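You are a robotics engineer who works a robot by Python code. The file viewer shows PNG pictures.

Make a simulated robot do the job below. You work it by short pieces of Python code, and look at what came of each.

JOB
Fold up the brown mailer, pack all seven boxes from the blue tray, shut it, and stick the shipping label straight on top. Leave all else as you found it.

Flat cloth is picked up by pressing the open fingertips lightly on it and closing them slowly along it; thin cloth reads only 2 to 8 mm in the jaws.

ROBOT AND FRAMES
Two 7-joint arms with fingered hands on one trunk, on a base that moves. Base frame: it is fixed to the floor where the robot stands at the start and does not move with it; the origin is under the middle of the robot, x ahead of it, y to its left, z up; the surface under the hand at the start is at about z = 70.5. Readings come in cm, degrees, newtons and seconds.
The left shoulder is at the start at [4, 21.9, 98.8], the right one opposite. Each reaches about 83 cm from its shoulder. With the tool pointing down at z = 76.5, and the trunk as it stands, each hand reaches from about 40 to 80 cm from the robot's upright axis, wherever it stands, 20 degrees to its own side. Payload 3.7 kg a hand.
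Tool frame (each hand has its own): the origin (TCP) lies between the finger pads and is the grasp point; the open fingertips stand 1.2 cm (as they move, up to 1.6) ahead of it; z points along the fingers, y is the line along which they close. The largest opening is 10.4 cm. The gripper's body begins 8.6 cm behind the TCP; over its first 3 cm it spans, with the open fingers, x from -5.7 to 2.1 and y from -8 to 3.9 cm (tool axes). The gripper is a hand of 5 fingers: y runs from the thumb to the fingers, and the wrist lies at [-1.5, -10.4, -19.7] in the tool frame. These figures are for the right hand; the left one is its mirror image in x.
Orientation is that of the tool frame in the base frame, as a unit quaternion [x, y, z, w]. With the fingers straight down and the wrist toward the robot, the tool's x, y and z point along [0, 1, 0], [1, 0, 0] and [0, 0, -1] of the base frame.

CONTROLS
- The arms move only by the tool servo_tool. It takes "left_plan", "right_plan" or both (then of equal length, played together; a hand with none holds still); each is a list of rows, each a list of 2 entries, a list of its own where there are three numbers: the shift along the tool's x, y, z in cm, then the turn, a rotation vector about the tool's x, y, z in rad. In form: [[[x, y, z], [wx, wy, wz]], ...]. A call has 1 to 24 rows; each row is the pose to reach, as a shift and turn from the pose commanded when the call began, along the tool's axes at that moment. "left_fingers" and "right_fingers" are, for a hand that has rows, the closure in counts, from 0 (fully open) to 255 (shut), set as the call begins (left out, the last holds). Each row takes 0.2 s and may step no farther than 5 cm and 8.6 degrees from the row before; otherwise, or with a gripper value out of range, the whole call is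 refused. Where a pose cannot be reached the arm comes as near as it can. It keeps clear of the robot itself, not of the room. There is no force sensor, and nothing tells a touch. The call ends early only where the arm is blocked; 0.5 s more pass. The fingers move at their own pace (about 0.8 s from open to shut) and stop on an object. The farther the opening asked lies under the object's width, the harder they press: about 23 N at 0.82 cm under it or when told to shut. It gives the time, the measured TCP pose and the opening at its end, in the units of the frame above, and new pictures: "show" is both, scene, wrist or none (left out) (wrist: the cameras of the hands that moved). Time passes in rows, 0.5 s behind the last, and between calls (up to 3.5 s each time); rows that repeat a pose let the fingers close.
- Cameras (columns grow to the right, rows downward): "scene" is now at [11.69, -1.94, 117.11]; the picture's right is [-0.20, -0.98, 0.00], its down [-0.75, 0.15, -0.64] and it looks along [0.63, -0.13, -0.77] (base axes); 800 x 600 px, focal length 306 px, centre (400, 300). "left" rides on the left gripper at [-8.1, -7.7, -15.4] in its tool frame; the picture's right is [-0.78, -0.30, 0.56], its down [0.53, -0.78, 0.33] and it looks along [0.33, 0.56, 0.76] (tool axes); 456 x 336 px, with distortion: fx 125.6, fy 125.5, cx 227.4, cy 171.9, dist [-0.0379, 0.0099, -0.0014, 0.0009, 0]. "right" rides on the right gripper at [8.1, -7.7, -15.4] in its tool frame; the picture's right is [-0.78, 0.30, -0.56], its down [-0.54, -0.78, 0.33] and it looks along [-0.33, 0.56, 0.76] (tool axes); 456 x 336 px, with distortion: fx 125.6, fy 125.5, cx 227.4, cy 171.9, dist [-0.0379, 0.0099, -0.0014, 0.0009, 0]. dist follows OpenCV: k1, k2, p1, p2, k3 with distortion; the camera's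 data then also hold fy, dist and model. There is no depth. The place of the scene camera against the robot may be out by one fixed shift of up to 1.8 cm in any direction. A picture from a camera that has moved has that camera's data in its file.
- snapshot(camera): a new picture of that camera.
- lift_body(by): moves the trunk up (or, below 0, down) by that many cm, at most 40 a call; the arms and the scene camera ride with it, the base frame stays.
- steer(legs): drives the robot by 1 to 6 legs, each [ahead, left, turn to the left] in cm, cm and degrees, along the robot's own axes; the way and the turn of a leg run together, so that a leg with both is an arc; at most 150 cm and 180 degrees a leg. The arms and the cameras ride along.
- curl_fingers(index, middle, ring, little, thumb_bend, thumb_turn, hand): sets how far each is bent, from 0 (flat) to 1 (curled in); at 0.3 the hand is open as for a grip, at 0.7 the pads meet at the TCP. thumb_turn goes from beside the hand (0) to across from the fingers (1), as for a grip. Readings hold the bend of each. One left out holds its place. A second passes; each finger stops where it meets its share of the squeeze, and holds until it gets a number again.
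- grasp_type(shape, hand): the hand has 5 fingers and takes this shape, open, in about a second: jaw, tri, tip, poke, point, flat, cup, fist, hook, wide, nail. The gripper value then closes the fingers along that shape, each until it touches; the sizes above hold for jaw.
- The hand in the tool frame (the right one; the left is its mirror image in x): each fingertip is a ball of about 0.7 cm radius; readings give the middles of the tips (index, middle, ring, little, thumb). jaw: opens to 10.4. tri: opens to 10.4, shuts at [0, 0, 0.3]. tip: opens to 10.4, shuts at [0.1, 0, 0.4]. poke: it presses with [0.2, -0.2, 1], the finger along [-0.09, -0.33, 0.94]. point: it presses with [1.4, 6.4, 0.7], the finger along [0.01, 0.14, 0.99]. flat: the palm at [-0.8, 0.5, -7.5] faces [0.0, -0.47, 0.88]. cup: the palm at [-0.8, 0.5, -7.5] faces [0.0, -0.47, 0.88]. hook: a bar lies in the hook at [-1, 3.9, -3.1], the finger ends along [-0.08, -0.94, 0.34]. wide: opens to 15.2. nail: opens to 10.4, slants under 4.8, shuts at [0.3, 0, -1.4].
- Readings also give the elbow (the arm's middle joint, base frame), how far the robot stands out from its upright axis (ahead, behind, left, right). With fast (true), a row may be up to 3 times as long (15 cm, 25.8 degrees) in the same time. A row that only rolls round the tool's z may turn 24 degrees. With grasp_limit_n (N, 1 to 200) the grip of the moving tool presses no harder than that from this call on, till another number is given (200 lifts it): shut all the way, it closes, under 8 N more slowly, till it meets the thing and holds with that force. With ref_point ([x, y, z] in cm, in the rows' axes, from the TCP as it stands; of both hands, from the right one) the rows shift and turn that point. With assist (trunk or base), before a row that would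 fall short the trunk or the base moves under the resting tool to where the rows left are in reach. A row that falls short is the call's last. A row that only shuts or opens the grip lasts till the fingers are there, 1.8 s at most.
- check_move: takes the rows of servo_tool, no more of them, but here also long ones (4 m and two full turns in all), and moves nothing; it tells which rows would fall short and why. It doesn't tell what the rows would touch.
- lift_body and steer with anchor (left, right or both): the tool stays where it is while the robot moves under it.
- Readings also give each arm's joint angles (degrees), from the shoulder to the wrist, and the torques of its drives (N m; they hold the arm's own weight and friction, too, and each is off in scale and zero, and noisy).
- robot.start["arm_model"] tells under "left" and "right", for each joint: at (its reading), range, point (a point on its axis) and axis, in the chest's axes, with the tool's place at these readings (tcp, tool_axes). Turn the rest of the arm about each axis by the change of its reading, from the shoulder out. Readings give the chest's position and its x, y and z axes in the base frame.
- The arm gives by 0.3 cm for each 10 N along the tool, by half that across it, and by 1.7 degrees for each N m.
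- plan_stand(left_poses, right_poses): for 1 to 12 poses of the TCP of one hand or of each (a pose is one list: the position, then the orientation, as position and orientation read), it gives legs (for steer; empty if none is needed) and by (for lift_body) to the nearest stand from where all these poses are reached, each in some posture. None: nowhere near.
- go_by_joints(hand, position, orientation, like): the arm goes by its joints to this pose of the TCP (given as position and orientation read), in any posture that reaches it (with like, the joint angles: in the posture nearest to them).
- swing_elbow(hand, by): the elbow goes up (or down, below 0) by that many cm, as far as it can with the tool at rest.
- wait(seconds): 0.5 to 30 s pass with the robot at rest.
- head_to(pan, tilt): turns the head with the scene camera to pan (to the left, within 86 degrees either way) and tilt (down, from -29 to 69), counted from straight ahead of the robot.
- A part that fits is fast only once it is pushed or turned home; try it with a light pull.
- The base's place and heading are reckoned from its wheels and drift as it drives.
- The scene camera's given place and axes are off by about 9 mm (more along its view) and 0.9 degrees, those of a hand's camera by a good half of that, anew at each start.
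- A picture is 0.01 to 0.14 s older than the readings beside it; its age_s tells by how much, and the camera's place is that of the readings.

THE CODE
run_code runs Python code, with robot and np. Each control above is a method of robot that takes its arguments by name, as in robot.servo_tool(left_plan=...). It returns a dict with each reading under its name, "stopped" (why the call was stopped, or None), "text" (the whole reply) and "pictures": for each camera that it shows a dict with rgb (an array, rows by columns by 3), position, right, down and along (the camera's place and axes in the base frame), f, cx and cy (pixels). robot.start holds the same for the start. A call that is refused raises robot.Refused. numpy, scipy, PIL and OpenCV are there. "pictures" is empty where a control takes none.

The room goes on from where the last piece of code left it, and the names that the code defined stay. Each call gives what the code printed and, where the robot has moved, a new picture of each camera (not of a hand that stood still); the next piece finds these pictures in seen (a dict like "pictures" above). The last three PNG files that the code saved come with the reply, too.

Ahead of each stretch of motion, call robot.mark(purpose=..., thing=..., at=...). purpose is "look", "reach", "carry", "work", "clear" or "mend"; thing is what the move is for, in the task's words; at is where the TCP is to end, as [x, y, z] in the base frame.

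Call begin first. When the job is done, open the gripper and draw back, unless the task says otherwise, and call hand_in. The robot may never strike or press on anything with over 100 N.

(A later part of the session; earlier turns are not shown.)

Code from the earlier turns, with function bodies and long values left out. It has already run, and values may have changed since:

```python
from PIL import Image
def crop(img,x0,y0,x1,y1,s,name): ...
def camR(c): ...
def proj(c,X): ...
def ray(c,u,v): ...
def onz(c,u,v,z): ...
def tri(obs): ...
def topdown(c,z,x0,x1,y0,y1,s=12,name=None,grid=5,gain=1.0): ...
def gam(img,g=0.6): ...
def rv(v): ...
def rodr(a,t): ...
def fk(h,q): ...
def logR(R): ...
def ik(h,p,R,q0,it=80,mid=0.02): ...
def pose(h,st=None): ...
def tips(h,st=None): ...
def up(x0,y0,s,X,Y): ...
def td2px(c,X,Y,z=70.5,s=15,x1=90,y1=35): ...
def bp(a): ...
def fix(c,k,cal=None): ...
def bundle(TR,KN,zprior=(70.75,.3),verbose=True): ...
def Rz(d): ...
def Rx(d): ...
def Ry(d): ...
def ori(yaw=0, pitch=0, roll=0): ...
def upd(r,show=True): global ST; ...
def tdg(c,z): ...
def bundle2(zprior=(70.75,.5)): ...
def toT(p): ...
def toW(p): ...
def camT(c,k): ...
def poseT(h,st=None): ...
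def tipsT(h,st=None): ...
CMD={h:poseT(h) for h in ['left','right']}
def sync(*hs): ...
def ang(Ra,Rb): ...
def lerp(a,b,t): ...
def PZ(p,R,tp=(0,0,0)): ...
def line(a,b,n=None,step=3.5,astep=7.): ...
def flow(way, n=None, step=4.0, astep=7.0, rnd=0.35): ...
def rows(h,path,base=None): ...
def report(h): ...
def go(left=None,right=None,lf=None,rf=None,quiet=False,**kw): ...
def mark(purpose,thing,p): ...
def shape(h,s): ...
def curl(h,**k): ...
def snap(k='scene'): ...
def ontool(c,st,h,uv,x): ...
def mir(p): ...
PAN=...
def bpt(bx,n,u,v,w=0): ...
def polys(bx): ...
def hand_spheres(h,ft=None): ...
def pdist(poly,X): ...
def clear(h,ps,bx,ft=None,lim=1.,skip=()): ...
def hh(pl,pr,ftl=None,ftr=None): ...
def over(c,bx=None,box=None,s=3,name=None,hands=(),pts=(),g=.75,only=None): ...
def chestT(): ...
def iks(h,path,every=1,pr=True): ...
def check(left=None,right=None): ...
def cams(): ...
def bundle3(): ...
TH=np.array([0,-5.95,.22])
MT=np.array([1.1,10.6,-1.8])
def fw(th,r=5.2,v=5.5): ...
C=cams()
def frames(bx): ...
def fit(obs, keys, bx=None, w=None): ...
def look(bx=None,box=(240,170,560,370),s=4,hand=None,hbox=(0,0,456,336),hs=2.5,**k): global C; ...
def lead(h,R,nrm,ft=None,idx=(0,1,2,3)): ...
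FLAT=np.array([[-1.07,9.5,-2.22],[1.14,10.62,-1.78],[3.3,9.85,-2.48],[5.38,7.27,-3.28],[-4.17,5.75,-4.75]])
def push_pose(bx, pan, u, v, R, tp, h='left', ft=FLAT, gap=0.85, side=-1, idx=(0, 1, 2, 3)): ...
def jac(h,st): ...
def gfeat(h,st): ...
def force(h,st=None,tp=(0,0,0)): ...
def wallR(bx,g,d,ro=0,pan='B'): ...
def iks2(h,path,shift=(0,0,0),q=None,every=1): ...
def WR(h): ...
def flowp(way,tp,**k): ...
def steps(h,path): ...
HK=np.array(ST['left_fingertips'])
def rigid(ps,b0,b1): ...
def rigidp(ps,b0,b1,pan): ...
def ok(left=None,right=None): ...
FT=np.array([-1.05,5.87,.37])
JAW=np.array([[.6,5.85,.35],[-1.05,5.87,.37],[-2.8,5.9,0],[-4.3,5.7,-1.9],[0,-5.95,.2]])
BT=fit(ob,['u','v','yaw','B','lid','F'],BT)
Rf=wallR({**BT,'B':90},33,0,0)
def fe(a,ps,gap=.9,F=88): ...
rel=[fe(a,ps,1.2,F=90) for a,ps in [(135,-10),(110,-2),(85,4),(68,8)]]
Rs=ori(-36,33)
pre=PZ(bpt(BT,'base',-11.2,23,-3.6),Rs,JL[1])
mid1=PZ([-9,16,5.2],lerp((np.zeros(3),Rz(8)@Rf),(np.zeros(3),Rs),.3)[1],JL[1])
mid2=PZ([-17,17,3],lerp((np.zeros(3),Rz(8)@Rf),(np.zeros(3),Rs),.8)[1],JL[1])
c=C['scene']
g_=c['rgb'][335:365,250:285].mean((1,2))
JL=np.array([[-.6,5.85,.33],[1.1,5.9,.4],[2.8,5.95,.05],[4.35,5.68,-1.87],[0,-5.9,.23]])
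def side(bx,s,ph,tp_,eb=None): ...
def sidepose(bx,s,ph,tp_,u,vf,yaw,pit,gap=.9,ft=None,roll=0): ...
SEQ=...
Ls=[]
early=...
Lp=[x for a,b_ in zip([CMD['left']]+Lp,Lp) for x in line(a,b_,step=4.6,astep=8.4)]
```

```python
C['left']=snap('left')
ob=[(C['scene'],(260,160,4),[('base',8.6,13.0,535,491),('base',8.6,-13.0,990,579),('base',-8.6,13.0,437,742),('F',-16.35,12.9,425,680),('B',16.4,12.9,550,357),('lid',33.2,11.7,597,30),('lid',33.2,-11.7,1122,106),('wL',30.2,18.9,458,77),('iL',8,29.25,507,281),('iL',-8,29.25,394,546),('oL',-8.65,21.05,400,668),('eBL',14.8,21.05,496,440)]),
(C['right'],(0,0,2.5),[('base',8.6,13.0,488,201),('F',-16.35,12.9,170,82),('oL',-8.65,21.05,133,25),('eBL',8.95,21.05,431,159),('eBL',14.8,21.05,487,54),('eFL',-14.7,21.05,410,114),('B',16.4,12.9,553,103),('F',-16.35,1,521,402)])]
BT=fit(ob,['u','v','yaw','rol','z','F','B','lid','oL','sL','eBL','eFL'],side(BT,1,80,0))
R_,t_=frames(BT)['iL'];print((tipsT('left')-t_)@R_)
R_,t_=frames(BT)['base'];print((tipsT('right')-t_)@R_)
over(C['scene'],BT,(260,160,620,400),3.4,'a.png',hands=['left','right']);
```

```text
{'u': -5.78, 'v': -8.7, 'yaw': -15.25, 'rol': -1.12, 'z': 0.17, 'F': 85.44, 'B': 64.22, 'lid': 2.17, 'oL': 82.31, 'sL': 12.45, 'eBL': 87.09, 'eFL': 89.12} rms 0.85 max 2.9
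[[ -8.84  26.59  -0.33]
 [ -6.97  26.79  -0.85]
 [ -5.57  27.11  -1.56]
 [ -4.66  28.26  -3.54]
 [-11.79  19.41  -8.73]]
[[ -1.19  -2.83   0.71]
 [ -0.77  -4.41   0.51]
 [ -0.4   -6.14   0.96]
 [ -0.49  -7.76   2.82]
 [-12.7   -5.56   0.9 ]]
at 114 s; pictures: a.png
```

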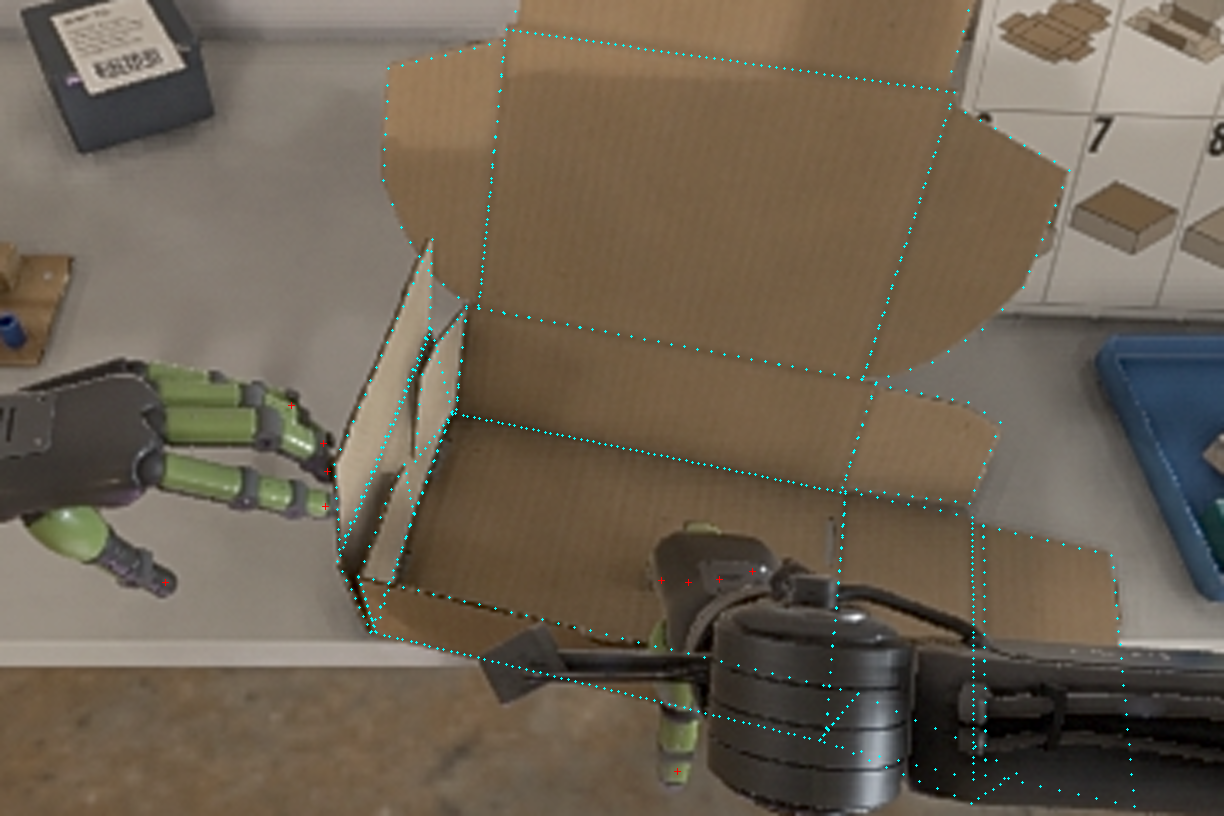

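```python
BT.update(z=-.05,rol=0)
back=[sidepose(BT,1,*a)[0] for a in [(72,9,-7,26.9,-66,36),(59,6,-7,26.9,-66,34),(47,5,-7,26.9,-68,32),(39,4,-6.5,26.9,-72,30)]]
shift=[sidepose(BT,1,*a,gap=1.3)[0] for a in [(38,4,-4.5,27,-79,29),(39,4,-2.2,27.1,-86,29),(42,4,-1.2,27.2,-90,30)]]
SEQ=[(52,5,32),(63,7,34),(73,11,35),(81,17,36),(86,28,36),(88,41,36),(89,54,35),(90,66,34),(90,76,33),(90,84,32)]
push=[sidepose(BT,1,ph,tp_,-1.1,27.2,-90,pt) for ph,tp_,pt in SEQ]
for p,b in push: print(p[0]+p[1]@JL[1],clear('left',p,b,JL,lim=.8),hh(p,poseT('right'),JL)[0])
Lp=back+shift+[p for p,b in push]
print([clear('left',p,BT,JL,lim=1.5,skip=list(PAN)) for p in back+shift],steps('left',Lp))
if ok(Lp):
    mark('work','roll over the left side wall',Lp[-1][0])
    r=go(Lp[:13]);report('right')
    look(push[5][1],box=(300,160,620,400),s=4,hand=['right'])
```

```text
[-1.   13.02 10.76] ['iL/mid 0.1'] 22.2
[-1.65 10.64 12.4 ] ['iL/mid 0.1'] 19.8
[-2.34  8.08 13.47] ['iL/mid 0.1'] 17.6
[-3.01  5.64 13.93] ['iL/mid 0.1'] 15.8
[-3.63  3.38 13.81] ['iL/mid 0.1'] 14.1
[-4.08  1.73 13.25] ['iL/mid 0.1'] 12.3
[-4.42  0.47 12.41] ['iL/mid 0.1'] 10.9
[-4.69 -0.51 11.4 ] ['iL/mid 0.1'] 9.8
[-4.82 -1.   10.52] ['iL/mid 0.1'] 9.2
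[-4.9  -1.28  9.75] ['iL/mid 0.1'] 8.9
[[], [], [], ['table/th 1.4'], ['table/th 1.2'], ['table/th 1.4'], []] (np.float64(3.49), np.float64(7.07), 17)
left T [-3.79  7.16 10.2 ] err [0.03 0.32 0.09] rot err [-0.16  0.31  0.04] w 9.58 q [ 56.  35. -66.  69. -42.  75.  87.] tau [14.65, -0.14, 6.29, 4.86, 1.3, 0.18, -0.06]
right T [-13.3  -11.2    1.18] err [ 0.59 -0.05  0.95] rot err [-0.13 -2.76 -0.11] w 9.86 q [ 46.  40. -86. 129.  12. -92.  90.] tau [1.41, 3.72, -1.43, 1.18, 2.56, -0.01, -0.23]
at 120 s; pictures: scene, left, a.png, b.png
```

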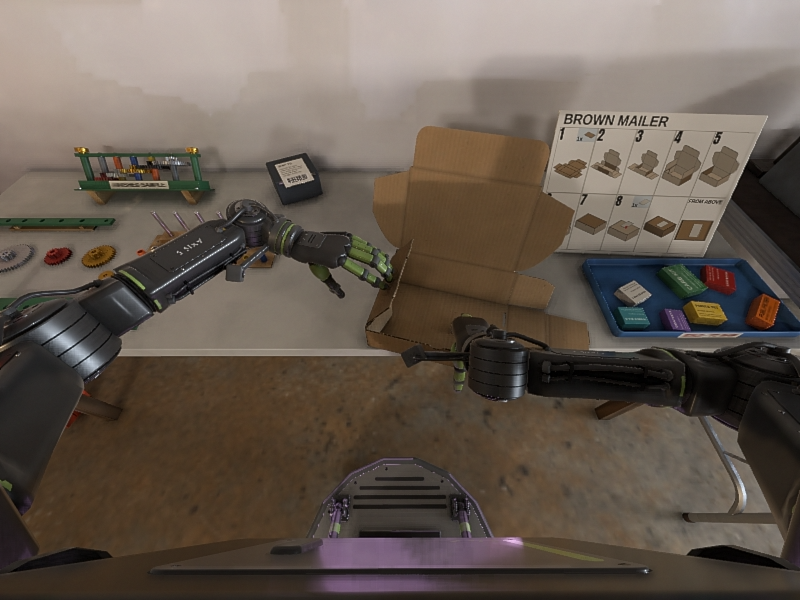

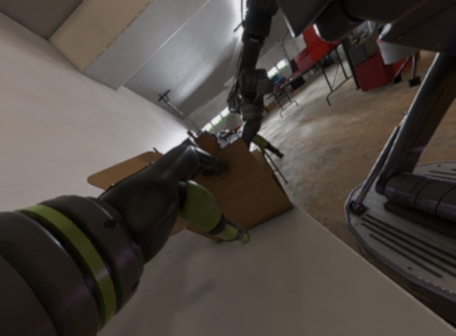

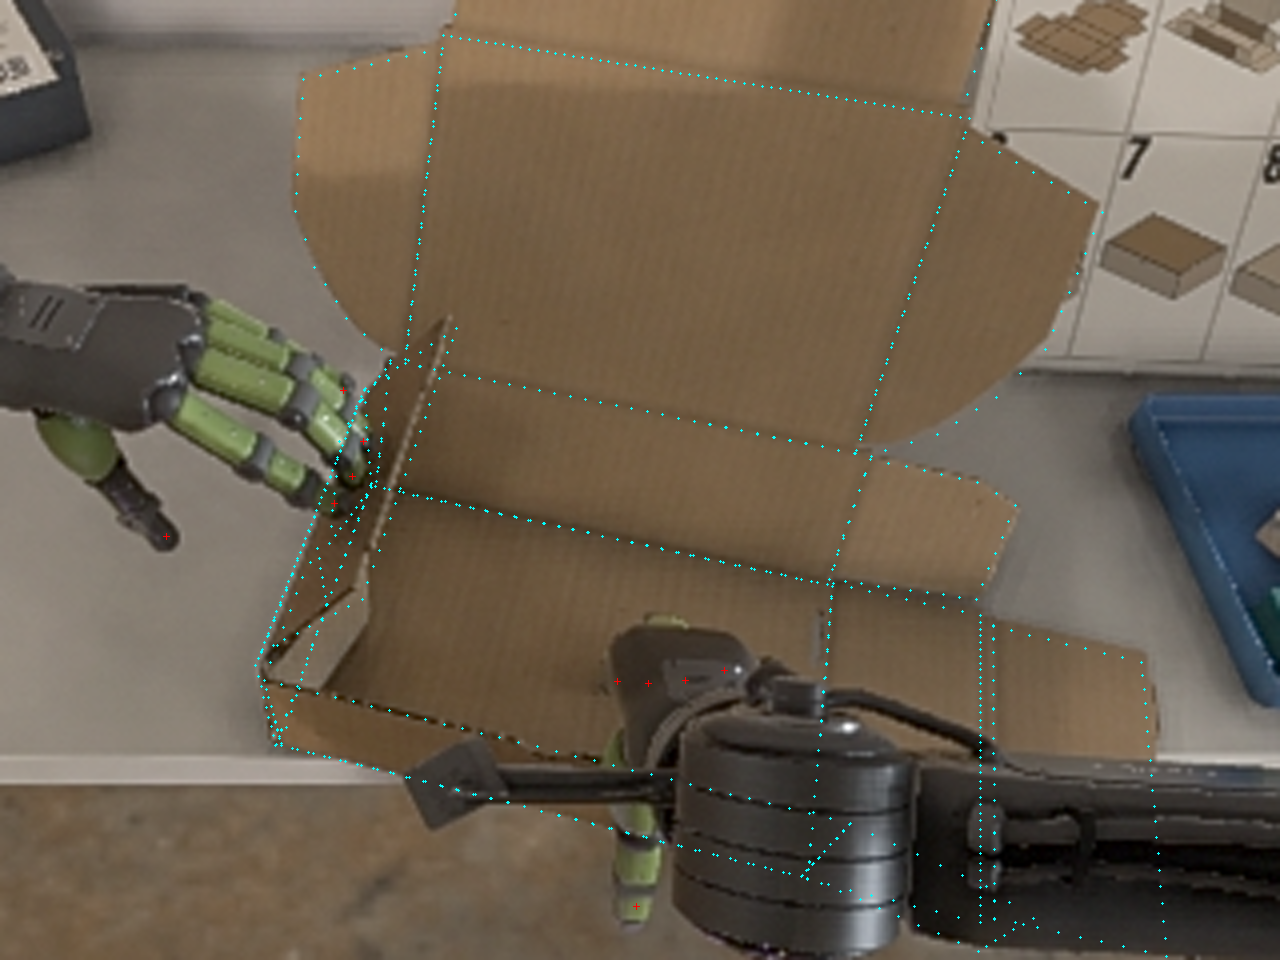

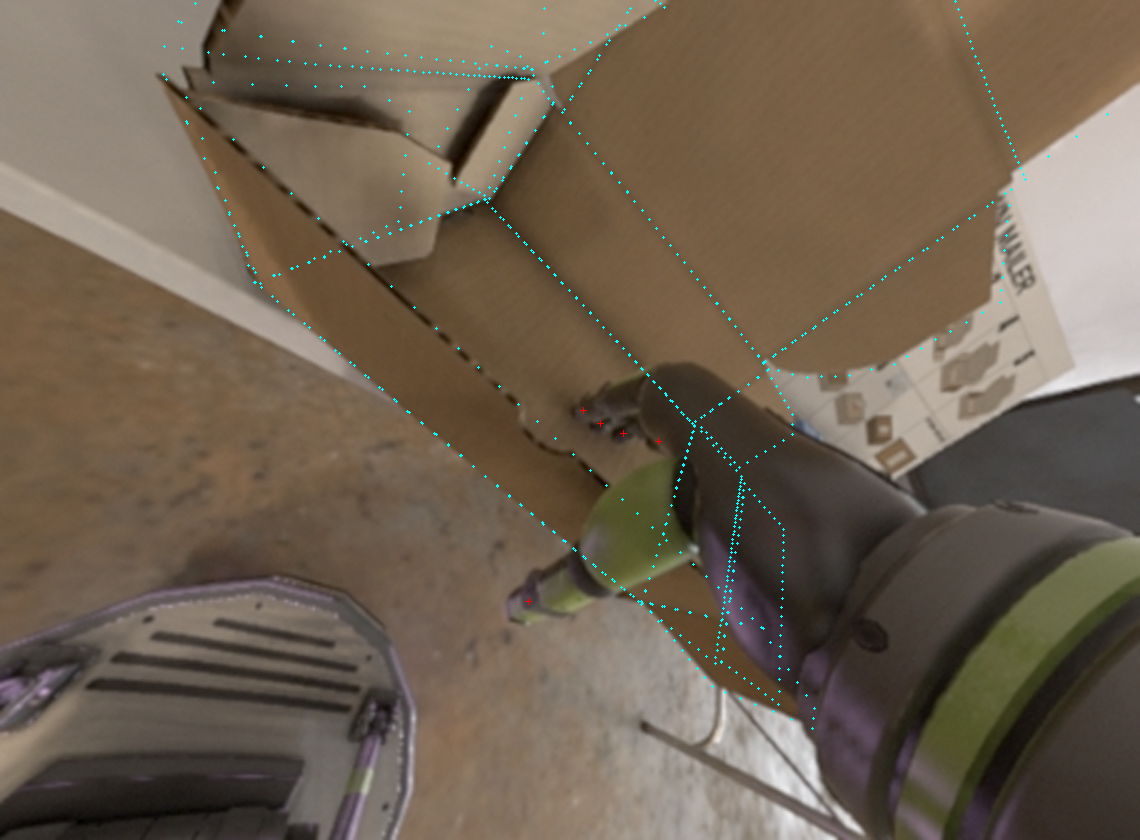

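```python
C['left']=snap('left')
ob=[(C['scene'],(300,160,4),[('base',8.6,-13.0,830,581),('base',-8.6,13.0,276,742),('F',-16.35,12.9,262,680),('lid',33.2,11.7,441,27),('lid',33.2,-11.7,966,104),('wL',30.2,18.9,301,74),('iL',8,29.25,449,314),('iL',-8,29.25,360,585),('eFL',-8.85,21.05,368,617),('iR',8,-29.25,1143,650)]),
(C['right'],(0,0,2.5),[('base',8.6,13.0,488,201),('F',-16.35,12.9,160,76),('oL',-8.65,21.05,185,68),('eBL',8.95,21.05,456,184),('eBL',14.8,21.05,514,83),('eFL',-14.7,21.05,453,163),('eFL',-8.85,21.05,433,256),('B',16.4,12.9,556,108),('F',-16.35,1,521,402),('iL',-8.25,21.7,204,50)])]
BT=fit(ob,['u','v','yaw','F','B','lid','oL','sL','iL','eBL','eFL'],side(BT,1,95,30))
R_,t_=frames(BT)['iL'];print((tipsT('left')-t_)@R_)
over(C['right'],BT,(30,0,260,140),5,'a.png',hands=['left','right'],only=['eBL','eFL','oL','iL','F','B'])
over(C['left'],BT,(150,90,330,260),6,'b.png',hands=['left','right'],only=['eBL','eFL','oL','iL','F','B'],g=.55);
```

```text
{'u': -5.62, 'v': -8.71, 'yaw': -14.94, 'F': 84.28, 'B': 64.19, 'lid': 1.65, 'oL': 90.94, 'sL': 26.5, 'iL': 4.3, 'eBL': 99.2, 'eFL': 108.76} rms 1.18 max 3.0
[[-2.85 26.45 -1.22]
 [-1.33 26.85 -1.05]
 [ 0.38 27.23 -1.24]
 [ 1.98 27.61 -3.07]
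 [-2.31 16.15 -5.63]]
at 122 s; pictures: a.png, b.png
```

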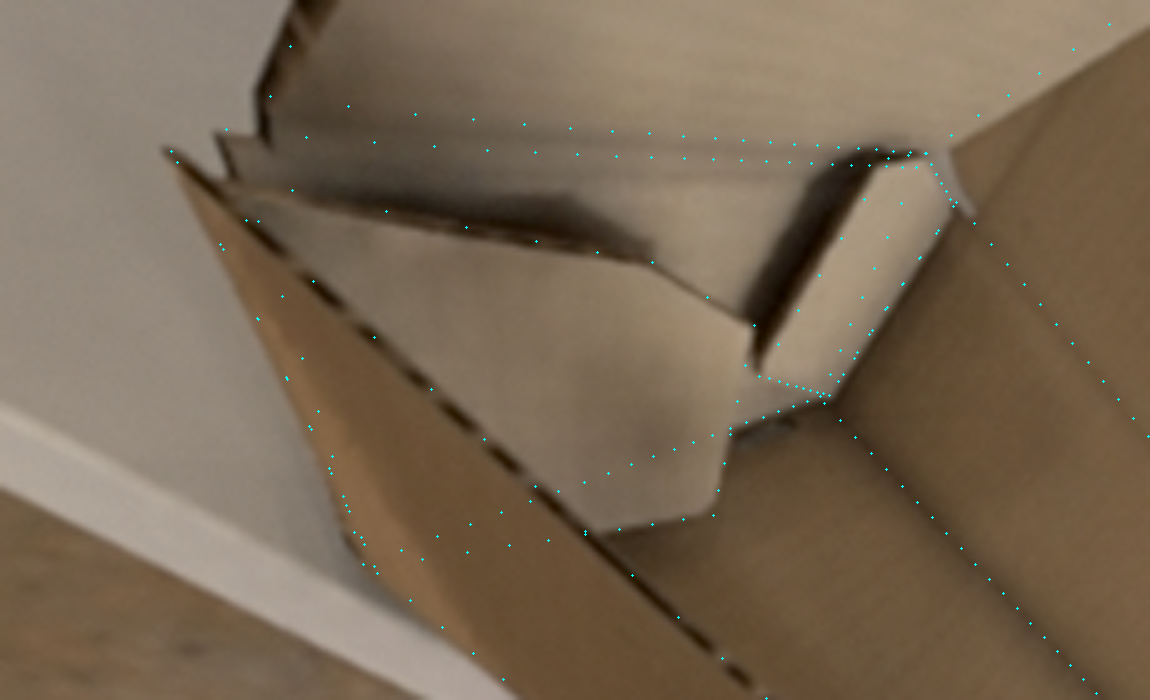

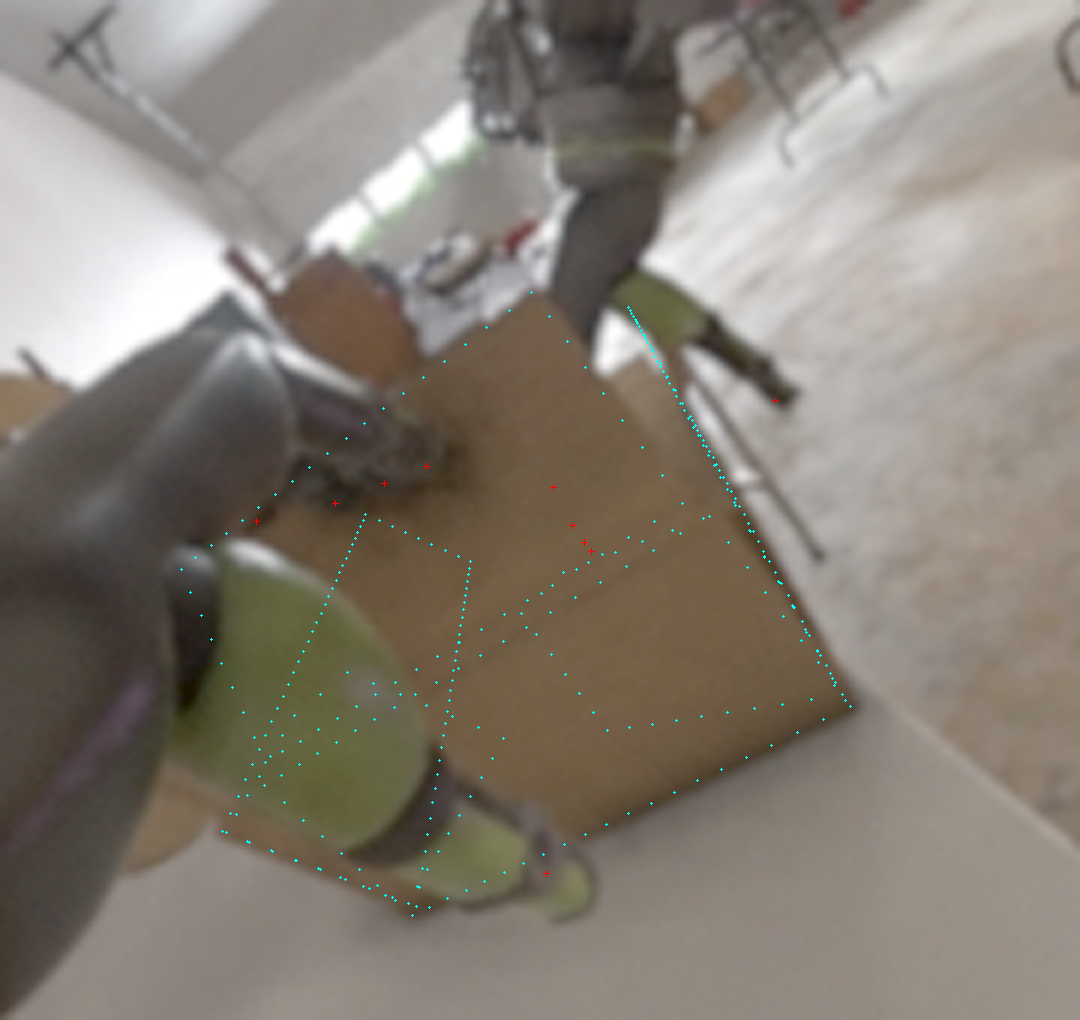

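```python
SEQ=[(89.5,38,26.75,36),(88,47,26.65,35.5),(87.5,57,26.5,35),(87.5,67,26.4,34),(87.5,77,26.3,33),(87.5,86,26.2,32),(87.5,94,26.1,31)]
push=[]
for ph,tp_,vf,pt in SEQ:
    b={**BT,'oL':ph,'sL':tp_*.6,'iL':tp_*.4};R=ori(BT['yaw']-90,pt)
    push.append(push_pose(b,'iL',-1.3,vf,R,JL[1],ft=JL,gap=1.0))
    print(push[-1][0]+R@JL[1],clear('left',push[-1],b,JL,lim=1))
print(CMD['left'][0]+CMD['left'][1]@JL[1])
r=go(push);report('right')
b.update(eFL=90,eBL=100)
look(b,box=(300,160,620,400),s=4,hand=['right'],hbox=(30,0,280,170),hs=4.5)
```

```text
[-4.11  2.   13.02] ['iL/mid 0.2']
[-4.2   1.67 12.59] ['iL/mid 0.2']
[-4.33  1.17 11.95] ['iL/mid 0.2']
[-4.47  0.64 11.23] ['iL/mid 0.2']
[-4.57  0.25 10.46] ['iL/mid 0.2']
[-4.63  0.02  9.72] ['iL/mid 0.2']
[-4.66 -0.07  9.06] ['iL/mid 0.2']
[-4.08  1.73 13.25]
left T [-4.37  5.5   6.84] err [-0.01  0.21  0.48] rot err [-1.19  0.25  0.16] w 9.66 q [ 55.  33. -69.  70. -46.  70.  87.] tau [11.92, 1.74, 3.81, 3.05, -0.53, 0.25, -0.07]
right T [-13.56 -11.09   1.27] err [0.32 0.05 1.04] rot err [-0.13 -2.76 -0.11] w 9.74 q [ 46.  40. -86. 129.  12. -92.  90.] tau [1.69, 3.52, -1.19, 0.41, 2.4, -0.1, -0.25]
at 127 s; pictures: scene, left, a.png, b.png
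```

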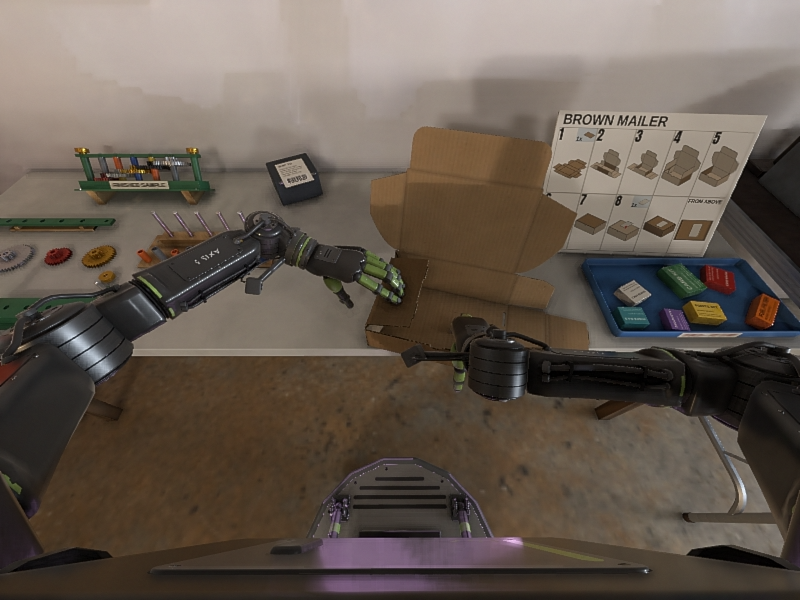

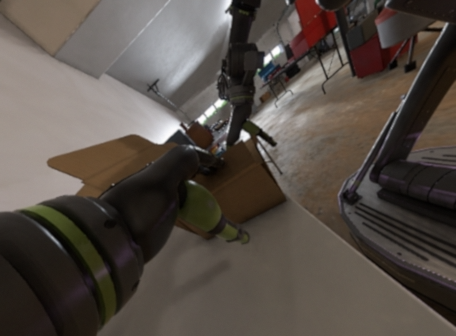

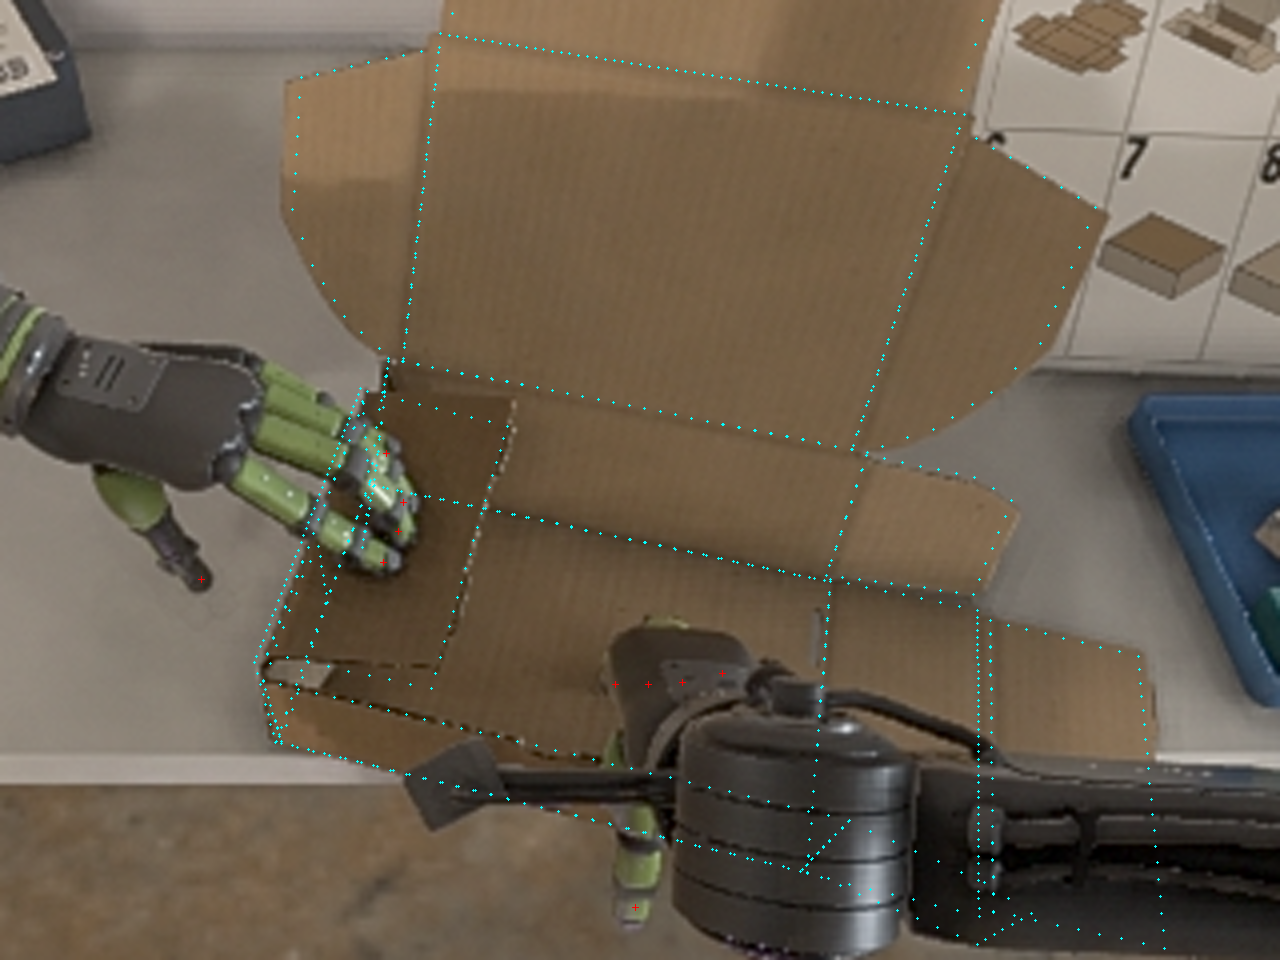

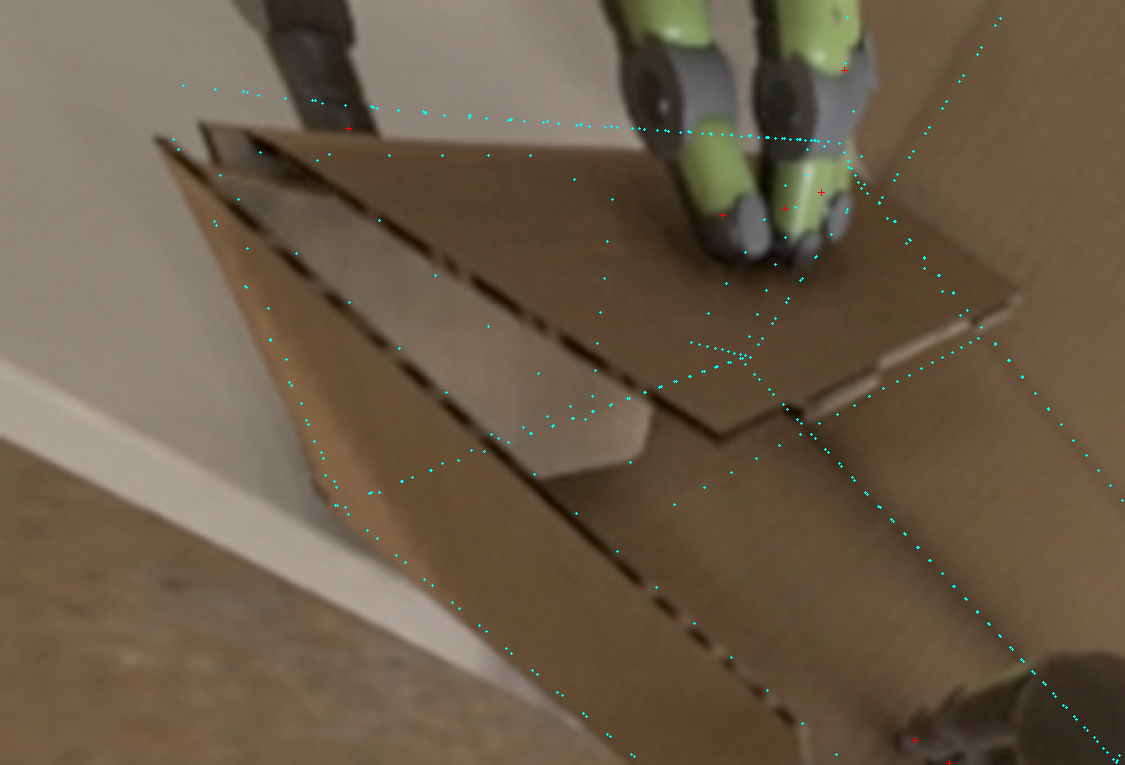

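```python
import inspect
print(JAW,JL,HK,FLAT,FT,TH,MT)
print(CMD)
C=cams() if False else None
```

```text
[[ 0.6   5.85  0.35]
 [-1.05  5.87  0.37]
 [-2.8   5.9   0.  ]
 [-4.3   5.7  -1.9 ]
 [ 0.   -5.95  0.2 ]] [[-0.6   5.85  0.33]
 [ 1.1   5.9   0.4 ]
 [ 2.8   5.95  0.05]
 [ 4.35  5.68 -1.87]
 [ 0.   -5.9   0.23]] [[-0.56  5.82  0.29]
 [ 1.08  5.91  0.43]
 [ 2.85  6.01  0.01]
 [ 4.58  5.32 -1.7 ]
 [-4.17  5.75 -4.75]] [[-1.07  9.5  -2.22]
 [ 1.14 10.62 -1.78]
 [ 3.3   9.85 -2.48]
 [ 5.38  7.27 -3.28]
 [-4.17  5.75 -4.75]] [-1.05  5.87  0.37] [ 0.   -5.95  0.22] [ 1.1 10.6 -1.8]
{'left': (array([-4.37,  5.3 ,  6.36]), array([[ 0.97, -0.22, -0.13],
       [-0.26, -0.83, -0.5 ],
       [ 0.  ,  0.52, -0.86]])), 'right': (array([-13.89, -11.15,   0.23]), array([[ 0.08,  1.  , -0.05],
       [ 1.  , -0.08,  0.  ],
       [ 0.  , -0.05, -1.  ]]))}
at 127 s; pictures: none, as the robot has not moved
```

```python
look(None,hand=['left','right'],box=(220,120,580,400),s=3.5)
print(tipsT('left'),tipsT('right'))
```

```text
[[-6.23  0.81  9.62]
 [-4.68  0.12  9.89]
 [-3.06 -0.13 10.03]
 [-1.2   0.69 11.42]
 [-3.11 10.24  3.6 ]] [[ -7.75 -10.97   0.97]
 [ -7.68 -12.72   0.83]
 [ -7.84 -14.37   1.27]
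 [ -8.34 -15.87   3.16]
 [-19.43 -10.69   1.16]]
at 131 s; pictures: a.png, b.png, c.png
```

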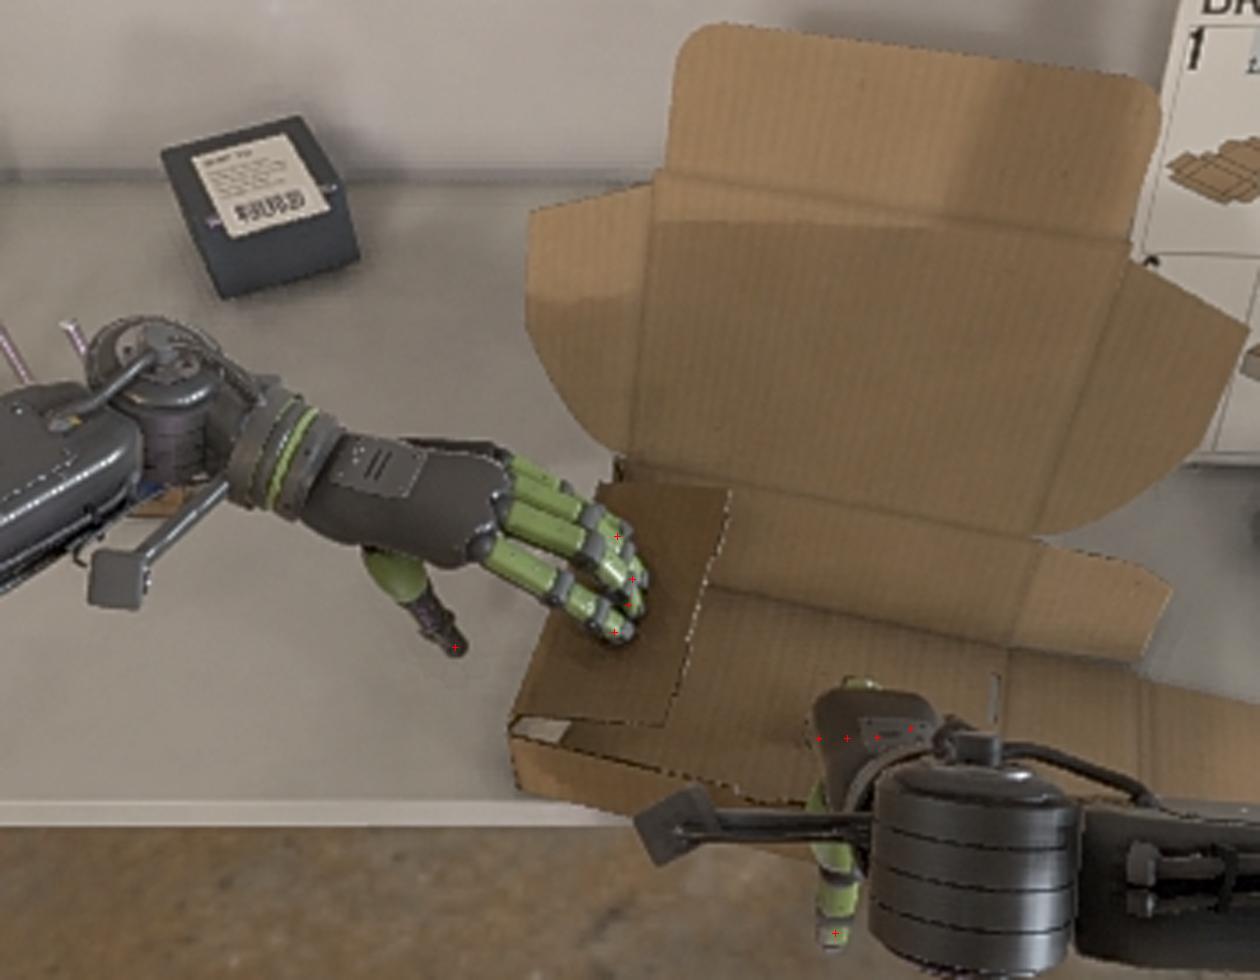

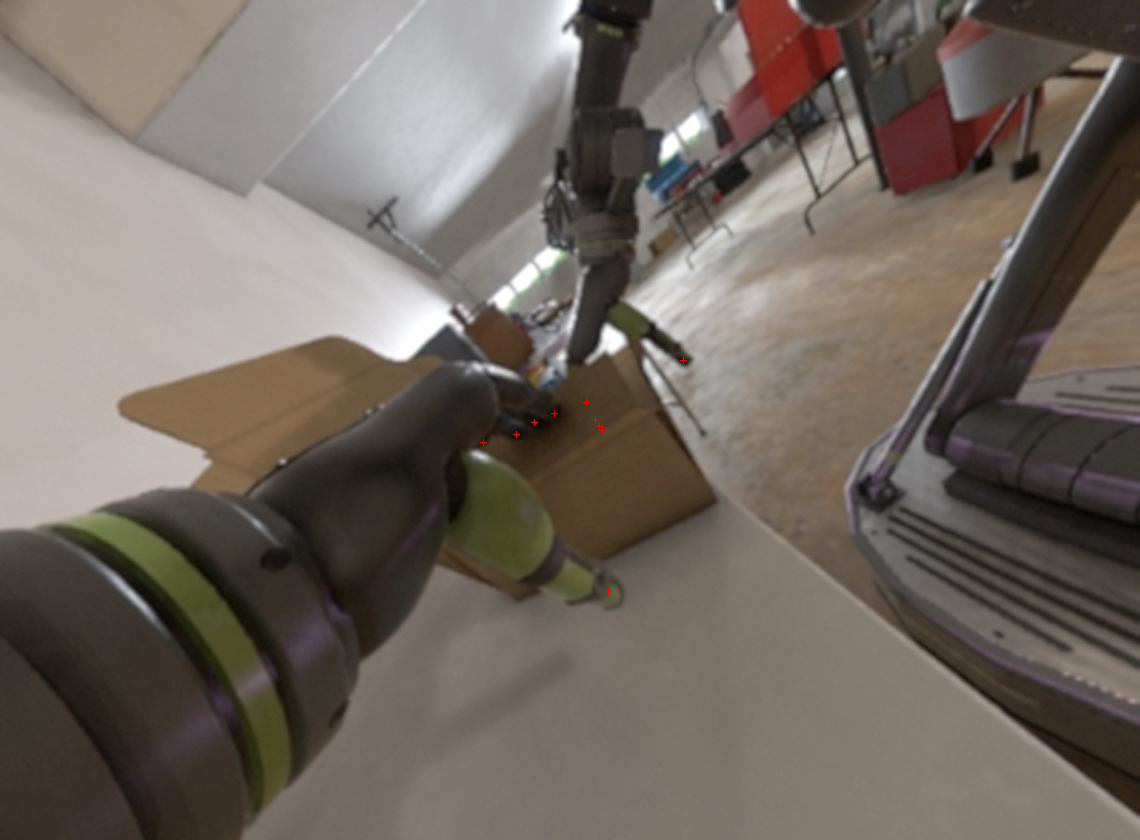

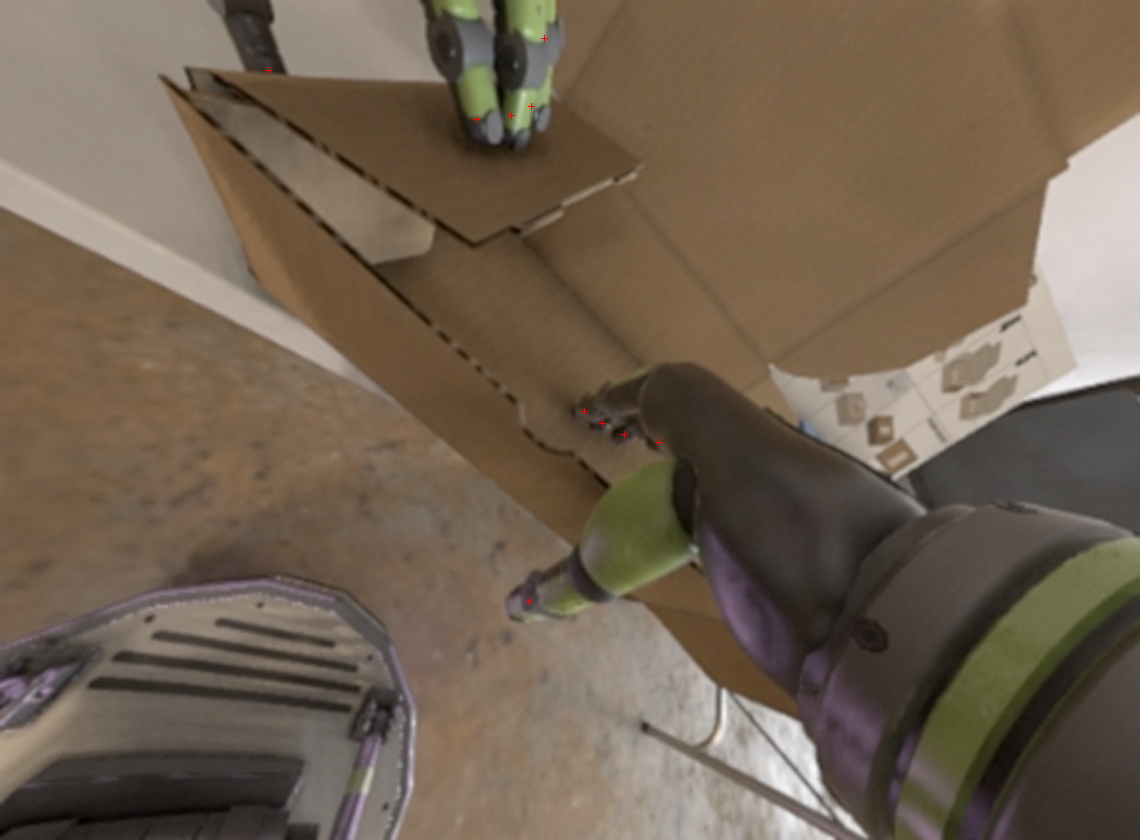

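```python
obs=[(C['scene'],(220,120,3.5),[('iL',-8,29.25,666,724),('iL',8,29.25,730,490),('iL',8.25,21.7,600,484),('F',-16.35,12.9,509,728),('base',-8.6,13.0,517,790),('lid',33.2,12.1,662,168),('lid',33.2,-12.1,1132,241),('B',16.4,-12.5,1037,535),('base',8.6,-12.9,1007,647),('wL',30.2,18.9,530,211),('wR',30.2,-18.9,1248,325)]),
(C['right'],(0,0,2.5),[('iL',-8,29.25,475,244),('iL',8,29.25,640,165),('sL',-8.3,21.7,213,70),('oL',-8.65,21.05,188,68),('F',-16.35,12.9,161,75),('eFL',-8.85,21.05,430,254),('B',16.4,-12.5,770,368),('lid',33.2,-12.1,1068,163)]),
(C['left'],(0,0,2.5),[('base',-8.65,13.3,716,502),('oL',-8.65,21.05,663,405),('iL',-8,29.25,609,354),('base',8.7,13.3,522,599)])]
B1=fit(obs,['u','v','yaw','F','B','lid','oL','sL','iL','eFL','z'],{**BT,'sL':40,'iL':40})
over(C['scene'],B1,(220,120,580,400),3.5,'a.png');over(C['left'],B1,(150,100,320,260),6,'b.png');over(C['right'],B1,(40,0,300,200),4.5,'c.png');
```

```text
{'u': -5.76, 'v': -8.72, 'yaw': -14.57, 'F': 84.28, 'B': 69.08, 'lid': 1.3, 'oL': 90.88, 'sL': 54.0, 'iL': 23.14, 'eFL': 107.06, 'z': 0.05} rms 1.33 max 5.6
at 131 s; pictures: a.png, b.png, c.png
```

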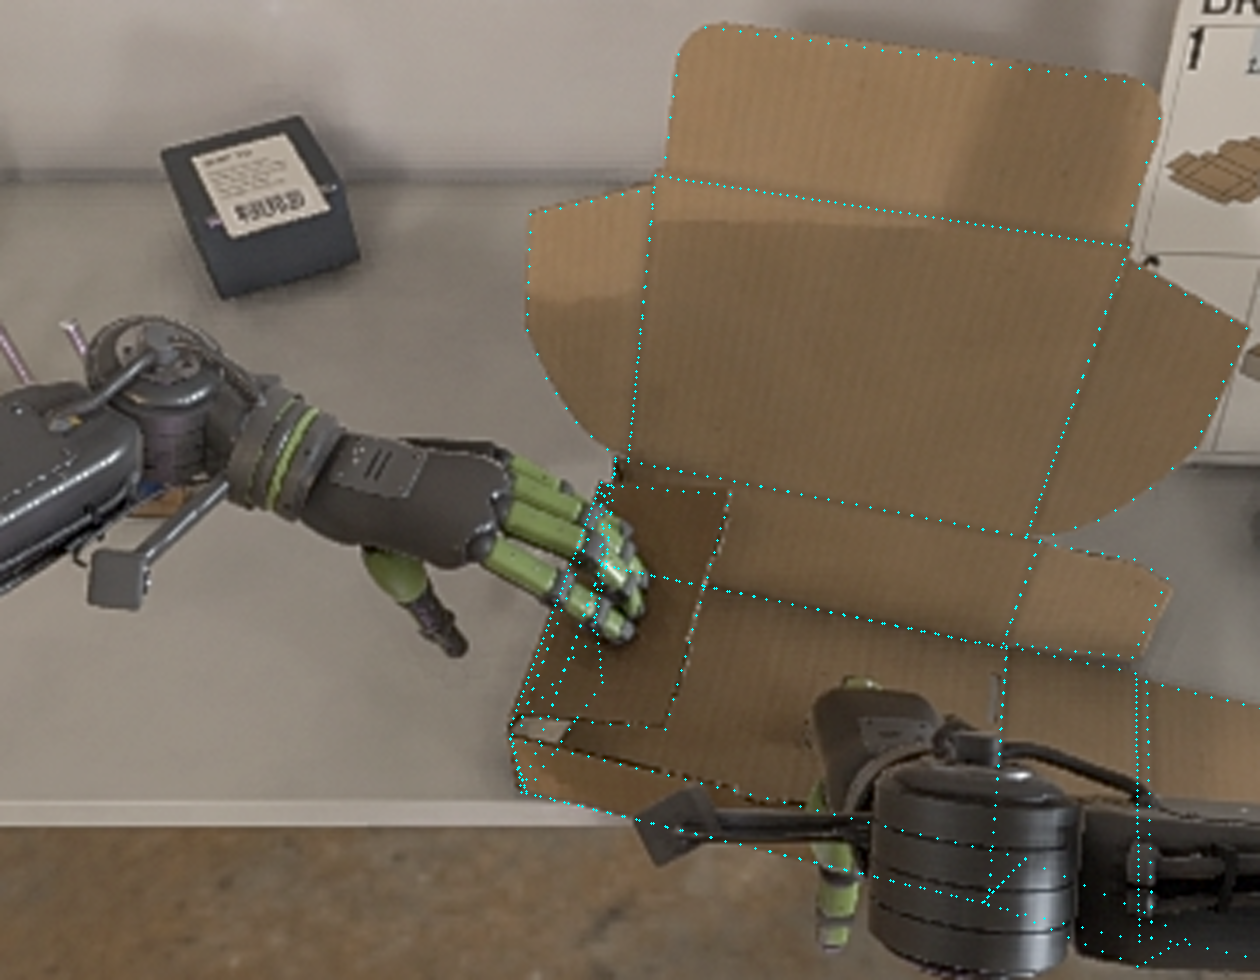

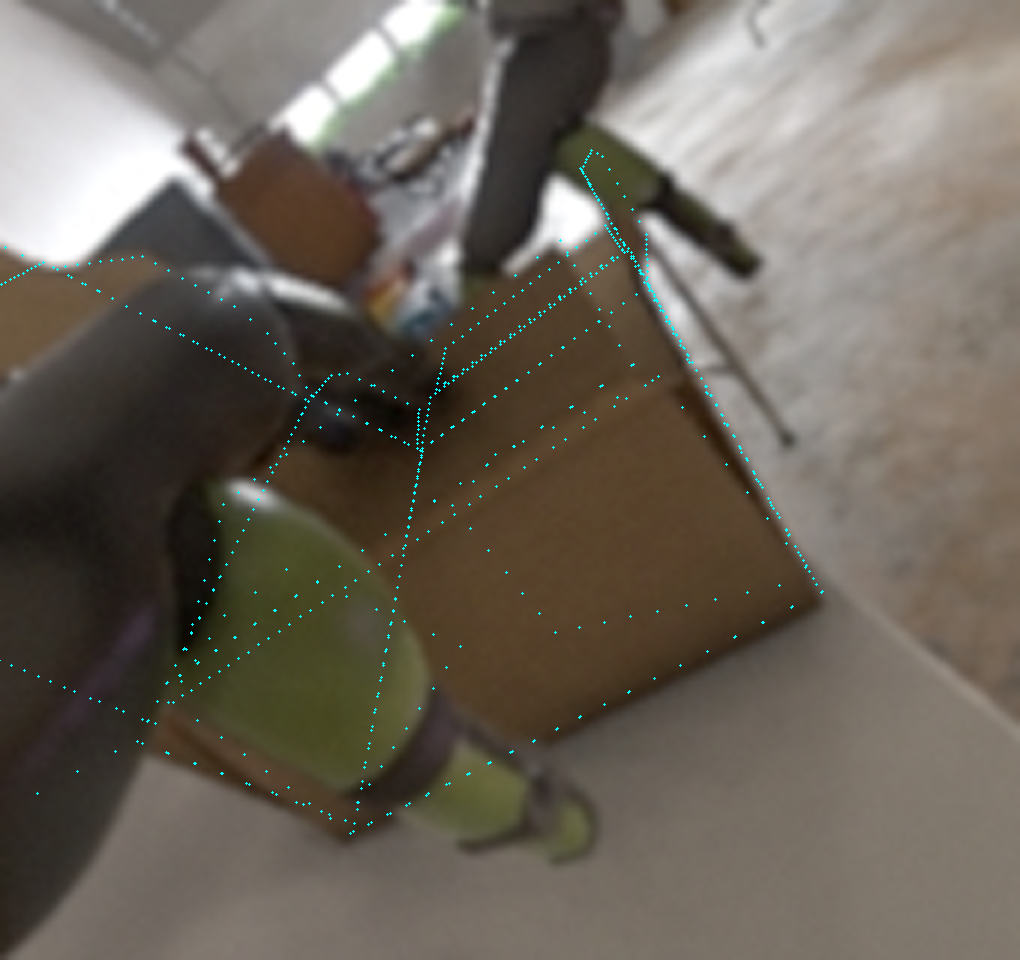

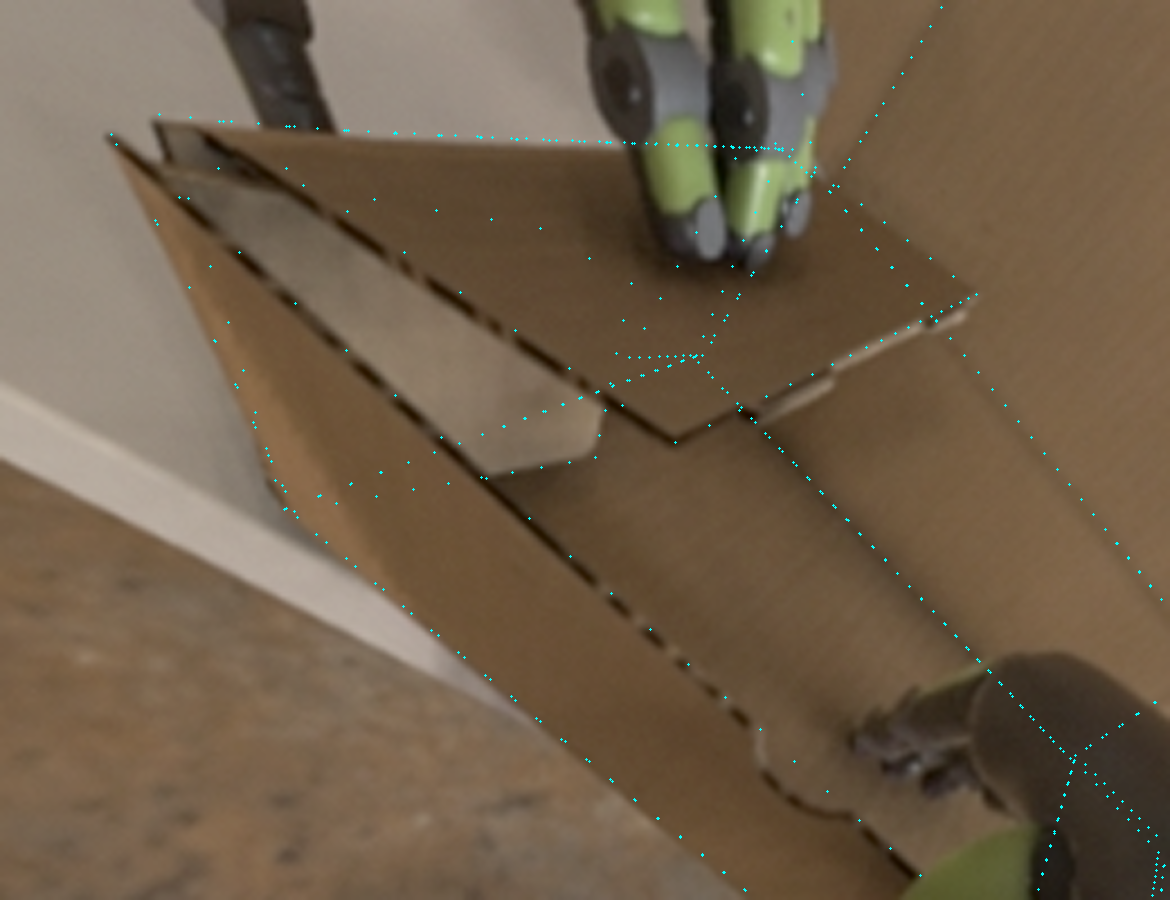

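```python
BT=B1
ims=[]
S=np.mean([snap('scene')['rgb'].astype(float) for _ in range(5)],0).astype(np.uint8)
cs={**C['scene'],'rgb':S}
for e in [None,100,115,130]:
    ims.append(over(cs,None if e is None else {**BT,'eBL':e},(380,235,420,275),15,only=['eBL','iL'],g=.6))
Image.fromarray(np.vstack([np.hstack(ims[:2]),np.hstack(ims[2:])])).save('a.png')
S=np.mean([snap('left')['rgb'].astype(float) for _ in range(5)],0).astype(np.uint8)
cl={**C['left'],'rgb':S}
ims=[]
for e in [None,100,115,130]:
    ims.append(over(cl,None if e is None else {**BT,'eBL':e},(165,195,225,250),10,only=['eBL','oL'],g=.5))
Image.fromarray(np.vstack([np.hstack(ims[:2]),np.hstack(ims[2:])])).save('b.png')
Ri,ti=frames(BT)['iL']
for e in [90,100,110,120,130,140]:
    P=polys({**BT,'eBL':e})['eBL'];print(e,((P-ti)@Ri).round(2)[2:4])
P=polys(BT)['eFL'];print(((P-ti)@Ri).round(2)[2:])
print((tipsT('left')-ti)@Ri)
```

```text
90 [[ 3.2  21.45 -0.54]
 [ 5.75 21.47 -0.63]]
100 [[ 3.32 22.83 -0.2 ]
 [ 5.84 22.45 -0.39]]
110 [[ 3.66 24.15  0.21]
 [ 6.08 23.39 -0.1 ]]
120 [[ 4.22 25.36  0.69]
 [ 6.48 24.25  0.24]]
130 [[ 4.98 26.44  1.21]
 [ 7.02 25.02  0.61]]
140 [[ 5.92 27.35  1.77]
 [ 7.69 25.67  1.01]]
[[-1.46 23.41  1.77]
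 [-3.8  22.91  0.78]
 [-9.36 21.23  0.52]]
[[-2.86 25.34 -0.6 ]
 [-1.18 25.68 -0.81]
 [ 0.45 25.55 -0.98]
 [ 2.04 24.59 -2.6 ]
 [-2.2  14.4   3.23]]
at 135 s; pictures: a.png, b.png
```

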